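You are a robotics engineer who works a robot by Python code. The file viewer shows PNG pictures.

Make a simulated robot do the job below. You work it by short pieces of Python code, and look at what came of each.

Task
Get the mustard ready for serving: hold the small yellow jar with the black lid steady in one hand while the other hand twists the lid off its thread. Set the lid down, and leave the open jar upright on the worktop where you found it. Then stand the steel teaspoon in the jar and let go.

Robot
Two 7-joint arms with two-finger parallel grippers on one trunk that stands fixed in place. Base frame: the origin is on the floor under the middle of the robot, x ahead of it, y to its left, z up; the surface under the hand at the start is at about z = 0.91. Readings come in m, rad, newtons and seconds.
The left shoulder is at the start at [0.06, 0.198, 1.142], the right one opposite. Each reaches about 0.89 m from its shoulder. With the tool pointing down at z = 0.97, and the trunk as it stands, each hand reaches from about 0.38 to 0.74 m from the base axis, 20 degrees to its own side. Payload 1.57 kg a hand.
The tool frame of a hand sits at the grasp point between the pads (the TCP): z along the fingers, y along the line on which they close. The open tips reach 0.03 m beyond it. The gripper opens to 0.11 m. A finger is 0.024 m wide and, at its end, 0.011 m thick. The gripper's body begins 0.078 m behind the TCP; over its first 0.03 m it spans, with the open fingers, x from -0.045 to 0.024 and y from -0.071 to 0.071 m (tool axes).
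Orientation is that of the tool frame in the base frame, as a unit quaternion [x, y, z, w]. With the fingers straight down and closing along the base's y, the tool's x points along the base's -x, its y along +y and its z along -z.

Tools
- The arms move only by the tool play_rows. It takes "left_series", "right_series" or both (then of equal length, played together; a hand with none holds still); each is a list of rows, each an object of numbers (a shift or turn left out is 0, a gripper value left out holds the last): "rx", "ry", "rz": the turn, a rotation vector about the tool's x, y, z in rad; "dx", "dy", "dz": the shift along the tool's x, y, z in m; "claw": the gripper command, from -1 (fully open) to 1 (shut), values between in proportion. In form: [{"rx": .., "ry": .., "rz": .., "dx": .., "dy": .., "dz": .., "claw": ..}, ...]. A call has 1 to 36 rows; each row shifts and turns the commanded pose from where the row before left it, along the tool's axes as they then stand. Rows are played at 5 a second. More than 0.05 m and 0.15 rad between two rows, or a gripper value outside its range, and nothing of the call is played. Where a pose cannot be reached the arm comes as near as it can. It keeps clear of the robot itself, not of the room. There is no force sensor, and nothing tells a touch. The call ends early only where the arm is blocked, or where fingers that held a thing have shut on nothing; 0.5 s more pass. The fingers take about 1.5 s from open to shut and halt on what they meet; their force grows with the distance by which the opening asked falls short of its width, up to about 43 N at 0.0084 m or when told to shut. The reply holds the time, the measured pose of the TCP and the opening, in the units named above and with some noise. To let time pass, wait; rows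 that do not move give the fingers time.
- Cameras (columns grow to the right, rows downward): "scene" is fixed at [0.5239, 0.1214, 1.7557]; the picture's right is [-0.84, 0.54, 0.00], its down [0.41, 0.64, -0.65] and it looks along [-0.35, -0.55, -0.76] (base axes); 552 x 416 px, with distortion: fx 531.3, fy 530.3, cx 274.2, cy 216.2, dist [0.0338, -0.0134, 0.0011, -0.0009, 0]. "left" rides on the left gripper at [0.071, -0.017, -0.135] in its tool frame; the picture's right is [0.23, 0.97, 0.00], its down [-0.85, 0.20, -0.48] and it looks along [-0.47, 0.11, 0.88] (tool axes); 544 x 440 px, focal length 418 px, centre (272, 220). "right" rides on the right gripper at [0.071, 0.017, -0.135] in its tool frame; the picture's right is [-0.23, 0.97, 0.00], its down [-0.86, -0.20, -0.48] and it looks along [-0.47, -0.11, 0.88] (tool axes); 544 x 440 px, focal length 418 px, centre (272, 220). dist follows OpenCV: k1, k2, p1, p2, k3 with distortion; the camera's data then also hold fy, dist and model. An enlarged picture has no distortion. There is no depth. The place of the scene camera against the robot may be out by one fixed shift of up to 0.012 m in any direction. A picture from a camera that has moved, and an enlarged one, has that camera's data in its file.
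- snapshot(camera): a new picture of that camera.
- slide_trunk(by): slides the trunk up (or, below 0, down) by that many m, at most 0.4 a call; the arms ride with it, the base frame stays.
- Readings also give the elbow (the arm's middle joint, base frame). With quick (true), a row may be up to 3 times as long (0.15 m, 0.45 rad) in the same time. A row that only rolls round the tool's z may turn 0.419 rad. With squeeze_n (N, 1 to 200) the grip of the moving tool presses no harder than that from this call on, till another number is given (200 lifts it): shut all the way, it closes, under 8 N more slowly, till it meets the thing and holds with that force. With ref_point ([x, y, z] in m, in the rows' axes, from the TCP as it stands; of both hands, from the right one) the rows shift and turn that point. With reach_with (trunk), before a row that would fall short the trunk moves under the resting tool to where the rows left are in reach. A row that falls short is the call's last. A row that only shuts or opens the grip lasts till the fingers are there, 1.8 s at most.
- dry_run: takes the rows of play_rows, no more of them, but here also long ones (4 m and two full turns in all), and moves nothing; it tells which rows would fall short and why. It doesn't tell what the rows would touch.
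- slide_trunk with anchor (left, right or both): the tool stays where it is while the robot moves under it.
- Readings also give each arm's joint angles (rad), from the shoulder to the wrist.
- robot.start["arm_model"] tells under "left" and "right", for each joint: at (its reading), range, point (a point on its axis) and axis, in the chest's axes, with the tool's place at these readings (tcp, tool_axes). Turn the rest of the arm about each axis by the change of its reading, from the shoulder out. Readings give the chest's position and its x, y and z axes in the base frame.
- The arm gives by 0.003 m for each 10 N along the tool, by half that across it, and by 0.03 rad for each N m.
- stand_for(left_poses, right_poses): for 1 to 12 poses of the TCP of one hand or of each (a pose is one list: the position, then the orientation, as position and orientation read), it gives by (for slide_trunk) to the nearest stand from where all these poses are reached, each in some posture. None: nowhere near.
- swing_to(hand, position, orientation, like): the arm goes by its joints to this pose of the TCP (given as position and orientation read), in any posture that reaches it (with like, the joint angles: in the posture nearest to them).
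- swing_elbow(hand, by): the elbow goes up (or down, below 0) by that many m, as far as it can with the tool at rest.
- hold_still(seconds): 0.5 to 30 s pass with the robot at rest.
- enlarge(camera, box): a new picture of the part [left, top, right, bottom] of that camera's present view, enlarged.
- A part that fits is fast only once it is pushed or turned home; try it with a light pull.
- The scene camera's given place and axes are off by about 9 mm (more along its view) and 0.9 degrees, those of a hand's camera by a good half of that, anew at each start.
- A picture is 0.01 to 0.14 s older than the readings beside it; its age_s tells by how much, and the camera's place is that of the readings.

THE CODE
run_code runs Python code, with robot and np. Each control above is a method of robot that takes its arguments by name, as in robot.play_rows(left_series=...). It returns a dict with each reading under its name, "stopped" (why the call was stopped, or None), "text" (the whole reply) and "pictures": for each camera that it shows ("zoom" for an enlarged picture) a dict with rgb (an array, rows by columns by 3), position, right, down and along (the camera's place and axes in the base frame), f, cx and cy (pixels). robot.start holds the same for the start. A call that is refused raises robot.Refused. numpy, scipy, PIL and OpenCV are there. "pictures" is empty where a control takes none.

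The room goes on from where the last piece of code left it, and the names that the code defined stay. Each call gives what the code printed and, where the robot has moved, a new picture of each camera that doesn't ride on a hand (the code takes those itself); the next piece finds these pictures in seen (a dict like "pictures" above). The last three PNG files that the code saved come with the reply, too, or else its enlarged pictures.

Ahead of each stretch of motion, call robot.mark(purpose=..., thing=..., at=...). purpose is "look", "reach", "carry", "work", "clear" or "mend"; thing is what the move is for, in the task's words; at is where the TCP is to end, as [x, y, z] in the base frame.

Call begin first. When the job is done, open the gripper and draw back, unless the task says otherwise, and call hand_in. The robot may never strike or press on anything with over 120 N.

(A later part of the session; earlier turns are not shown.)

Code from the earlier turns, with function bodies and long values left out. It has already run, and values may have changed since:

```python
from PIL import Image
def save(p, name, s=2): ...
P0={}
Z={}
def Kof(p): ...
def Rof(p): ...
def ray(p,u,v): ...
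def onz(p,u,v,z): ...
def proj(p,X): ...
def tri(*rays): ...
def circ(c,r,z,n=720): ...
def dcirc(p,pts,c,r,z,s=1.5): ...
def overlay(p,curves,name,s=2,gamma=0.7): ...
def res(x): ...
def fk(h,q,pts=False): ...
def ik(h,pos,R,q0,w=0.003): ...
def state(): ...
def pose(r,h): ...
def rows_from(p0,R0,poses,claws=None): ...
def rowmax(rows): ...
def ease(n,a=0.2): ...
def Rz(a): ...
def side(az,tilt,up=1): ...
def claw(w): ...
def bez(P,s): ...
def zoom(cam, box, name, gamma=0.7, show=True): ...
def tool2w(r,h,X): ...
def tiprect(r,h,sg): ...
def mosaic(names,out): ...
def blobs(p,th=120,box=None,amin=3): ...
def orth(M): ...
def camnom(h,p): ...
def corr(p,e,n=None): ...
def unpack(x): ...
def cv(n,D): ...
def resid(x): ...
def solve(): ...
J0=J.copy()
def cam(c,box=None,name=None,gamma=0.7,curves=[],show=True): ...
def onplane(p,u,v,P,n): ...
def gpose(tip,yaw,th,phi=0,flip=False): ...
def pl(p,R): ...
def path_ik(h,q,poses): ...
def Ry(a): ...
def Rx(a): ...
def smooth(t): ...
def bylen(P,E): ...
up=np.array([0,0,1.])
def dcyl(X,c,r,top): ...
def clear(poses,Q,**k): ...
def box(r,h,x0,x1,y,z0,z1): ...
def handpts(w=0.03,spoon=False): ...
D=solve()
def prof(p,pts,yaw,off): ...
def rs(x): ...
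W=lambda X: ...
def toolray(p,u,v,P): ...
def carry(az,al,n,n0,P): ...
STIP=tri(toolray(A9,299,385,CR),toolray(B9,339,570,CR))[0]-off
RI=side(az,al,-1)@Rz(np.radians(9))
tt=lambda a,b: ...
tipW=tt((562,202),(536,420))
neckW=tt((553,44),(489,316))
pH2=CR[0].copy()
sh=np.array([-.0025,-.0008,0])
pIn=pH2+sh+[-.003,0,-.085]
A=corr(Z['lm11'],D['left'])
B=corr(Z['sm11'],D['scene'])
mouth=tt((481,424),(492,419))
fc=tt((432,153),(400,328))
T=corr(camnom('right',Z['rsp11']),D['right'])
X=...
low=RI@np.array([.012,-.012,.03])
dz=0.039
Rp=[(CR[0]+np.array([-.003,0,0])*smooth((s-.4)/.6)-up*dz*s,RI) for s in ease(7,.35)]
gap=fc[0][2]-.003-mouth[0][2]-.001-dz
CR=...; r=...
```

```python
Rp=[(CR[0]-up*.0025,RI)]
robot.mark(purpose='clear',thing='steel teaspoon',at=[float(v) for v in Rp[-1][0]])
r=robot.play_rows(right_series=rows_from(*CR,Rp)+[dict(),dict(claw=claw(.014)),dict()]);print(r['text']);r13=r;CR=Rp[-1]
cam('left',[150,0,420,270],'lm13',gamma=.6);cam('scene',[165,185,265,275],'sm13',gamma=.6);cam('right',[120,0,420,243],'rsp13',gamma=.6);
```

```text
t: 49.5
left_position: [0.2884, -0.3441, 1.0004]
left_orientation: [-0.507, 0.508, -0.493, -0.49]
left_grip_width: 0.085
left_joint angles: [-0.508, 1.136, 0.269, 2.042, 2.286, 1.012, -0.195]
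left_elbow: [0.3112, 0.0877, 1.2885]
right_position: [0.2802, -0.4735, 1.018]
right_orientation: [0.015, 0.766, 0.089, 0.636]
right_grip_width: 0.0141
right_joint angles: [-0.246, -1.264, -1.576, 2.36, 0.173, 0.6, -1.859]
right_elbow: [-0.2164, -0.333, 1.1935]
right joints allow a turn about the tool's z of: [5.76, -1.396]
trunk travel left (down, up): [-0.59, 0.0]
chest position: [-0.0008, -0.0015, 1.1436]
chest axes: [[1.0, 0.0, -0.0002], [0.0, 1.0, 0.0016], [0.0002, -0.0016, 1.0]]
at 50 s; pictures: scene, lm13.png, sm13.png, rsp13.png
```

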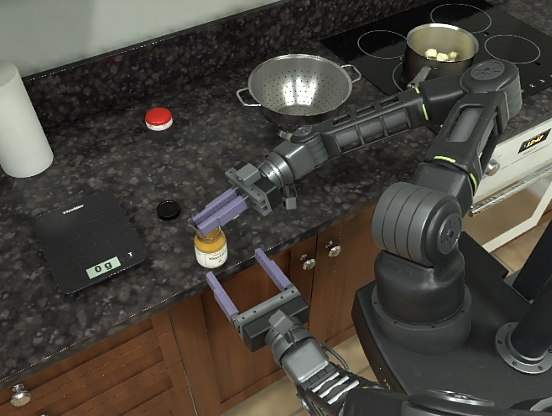

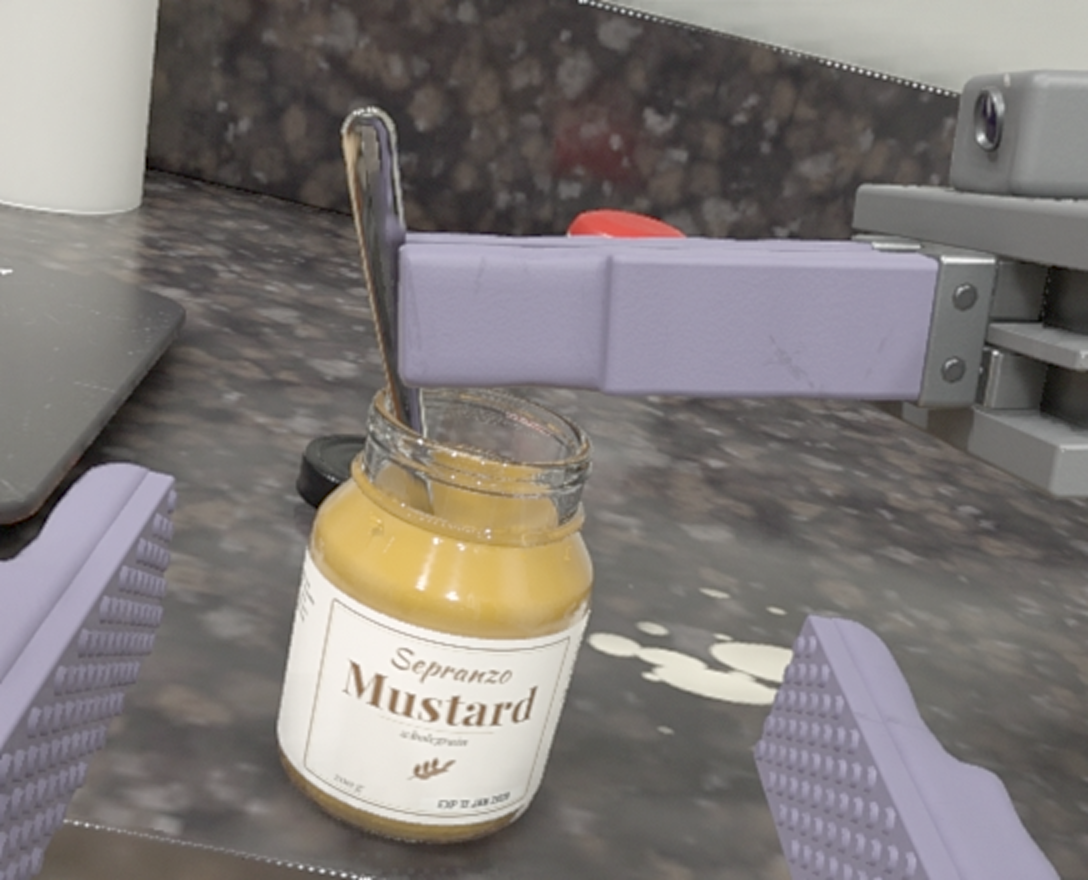

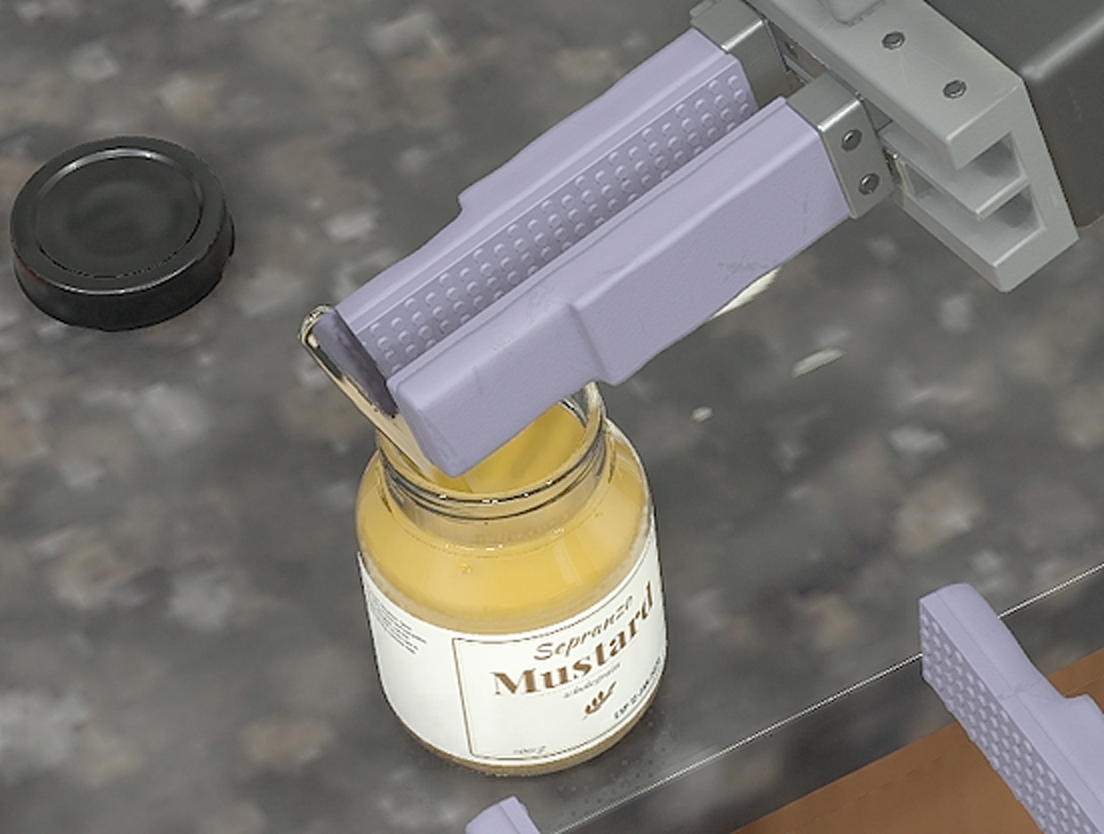

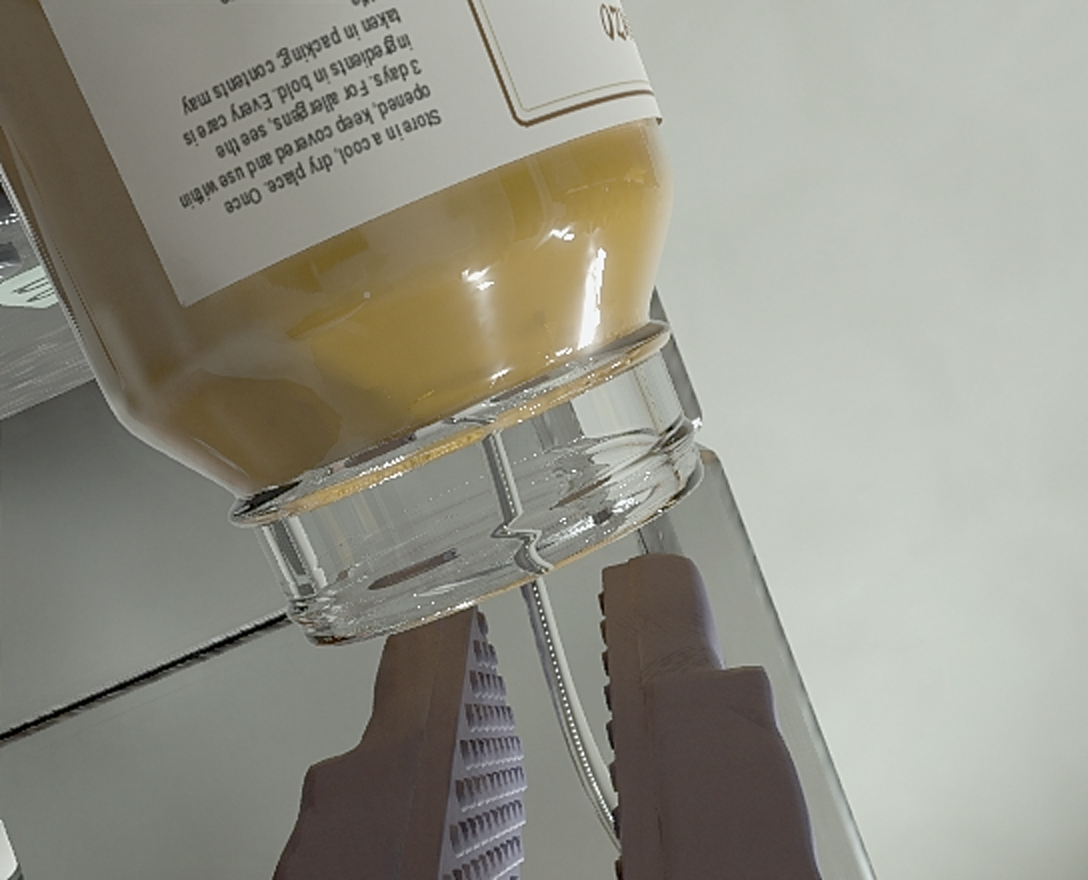

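```python
p0=CR[0];pE=p0+np.array([-.10,0,.10])
E=ease(11,.3)
Rp=[(p,RI) for p in bylen([p0,p0-.05*RI[:,2]+up*.015,pE],E)]
Q,e=path_ik('right',np.array(r13['right_joint angles']),Rp);cl=clear(Rp,Q,w=.03);print(e,cl.min(0),Q[-1],fk('right',Q[-1],True)[2][[3,5]])
rr=rows_from(*CR,Rp,[None,None]+[claw(w) for w in np.linspace(.025,.11,9)])
d=robot.dry_run(right_series=rr)['text'];print(d)
if d.startswith('every') and cl[:,0].min()>.025:
    robot.mark(purpose='clear',thing='steel teaspoon',at=[float(v) for v in pE])
    r=robot.play_rows(right_series=rr);print(r['text']);r14=r;CR=Rp[-1]
    A=cam('left',[150,0,420,270],'lm14',gamma=.6);B=cam('scene',[140,170,280,275],'sm14',gamma=.6,curves=[circ(J0,.03,.911)])
    Sn=cam('scene',None,'s14',show=False)
    dif=np.abs(np.array(Sn['rgb']).astype(int)-np.array(P0['scene']['rgb']).astype(int))
    Image.fromarray(np.clip(dif*3,0,255).astype(np.uint8)).resize((1104,832)).save('dif.png')
```

```text
4.390394445046937e-06 [0.0526 0.3016 0.4796 0.0033 0.041 ] [ 0.169  -1.2042 -1.2674  2.3111  0.2497  1.011  -1.681 ] [[-0.2248 -0.2268  1.2589]
 [-0.0564 -0.5024  1.1629]]
every row is in reach
t: 52.2
left_position: [0.2882, -0.3442, 1.0005]
left_orientation: [-0.508, 0.508, -0.494, -0.49]
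left_grip_width: 0.085
left_joint angles: [-0.508, 1.138, 0.269, 2.042, 2.286, 1.012, -0.195]
left_elbow: [0.3112, 0.0877, 1.2885]
right_position: [0.1821, -0.4719, 1.1196]
right_orientation: [0.014, 0.766, 0.089, 0.636]
right_grip_width: 0.1098
right_joint angles: [0.171, -1.211, -1.271, 2.318, 0.241, 1.005, -1.681]
right_elbow: [-0.2291, -0.2236, 1.258]
right joints allow a turn about the tool's z of: [5.236, -1.571]
trunk travel left (down, up): [-0.59, 0.0]
chest position: [-0.001, -0.0013, 1.1436]
chest axes: [[1.0, 0.0, 0.0], [0.0, 1.0, 0.0014], [0.0, -0.0014, 1.0]]
at 52 s; pictures: scene, lm14.png, sm14.png, dif.png
```

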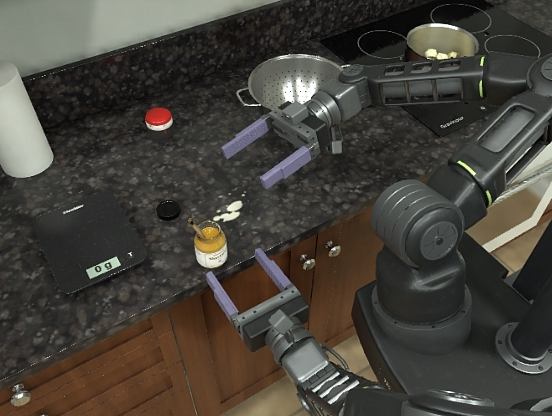

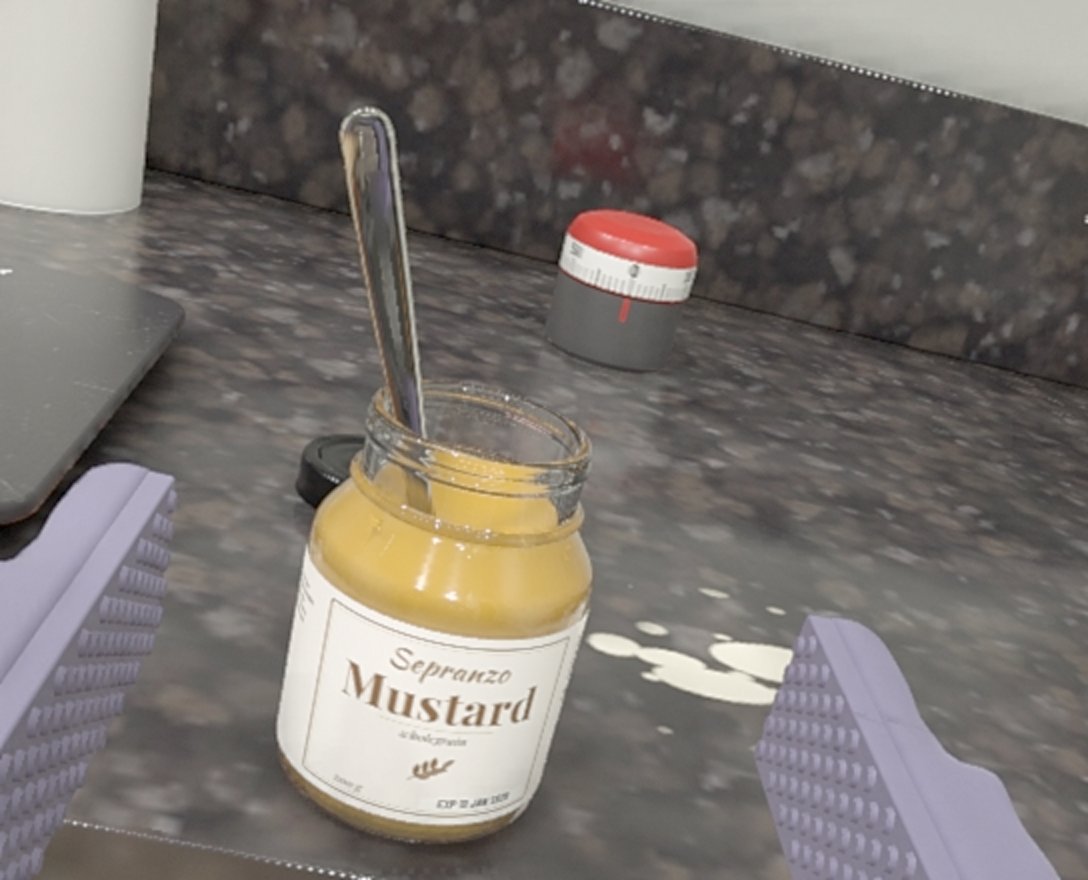

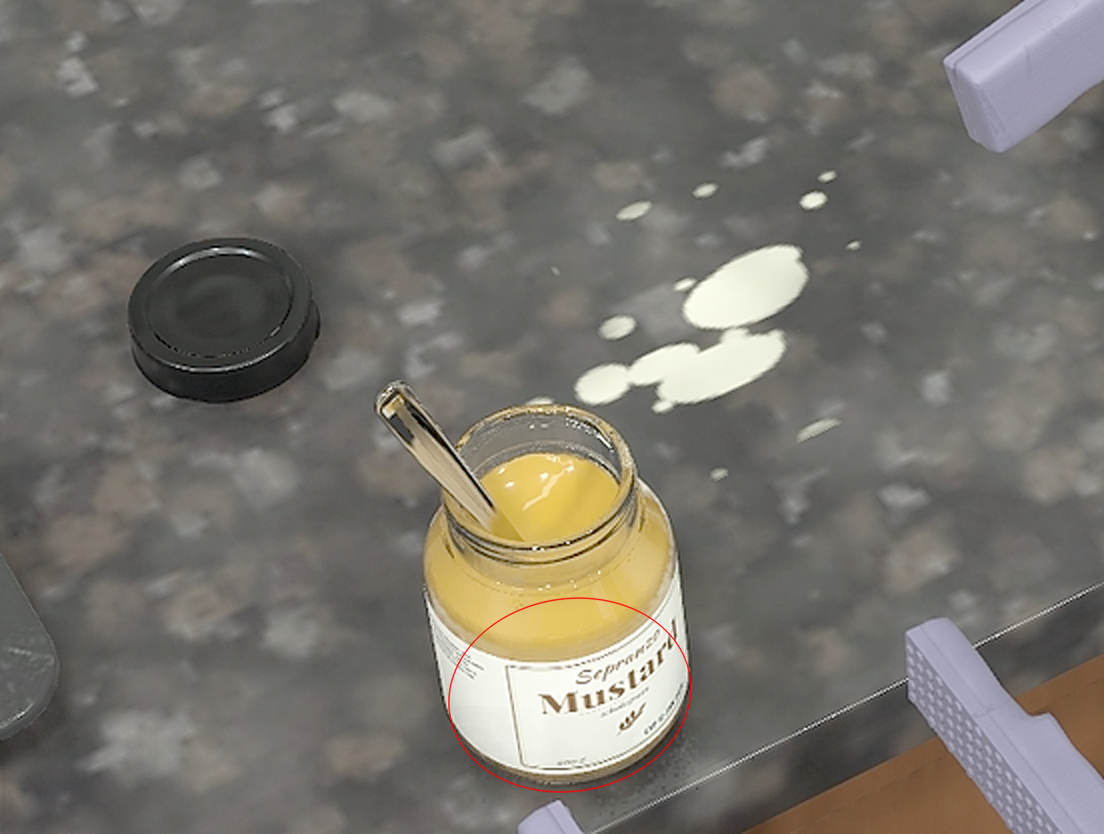

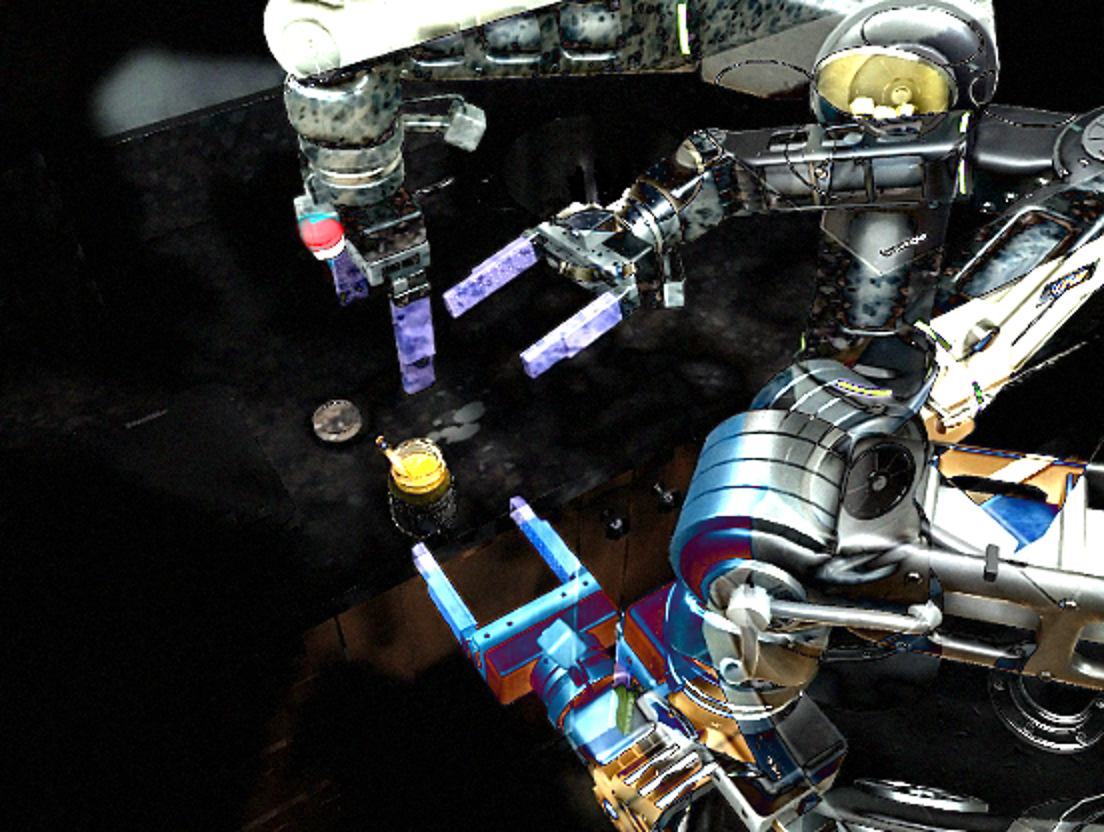

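Request:
hand_in()

```text
Handed in.
```

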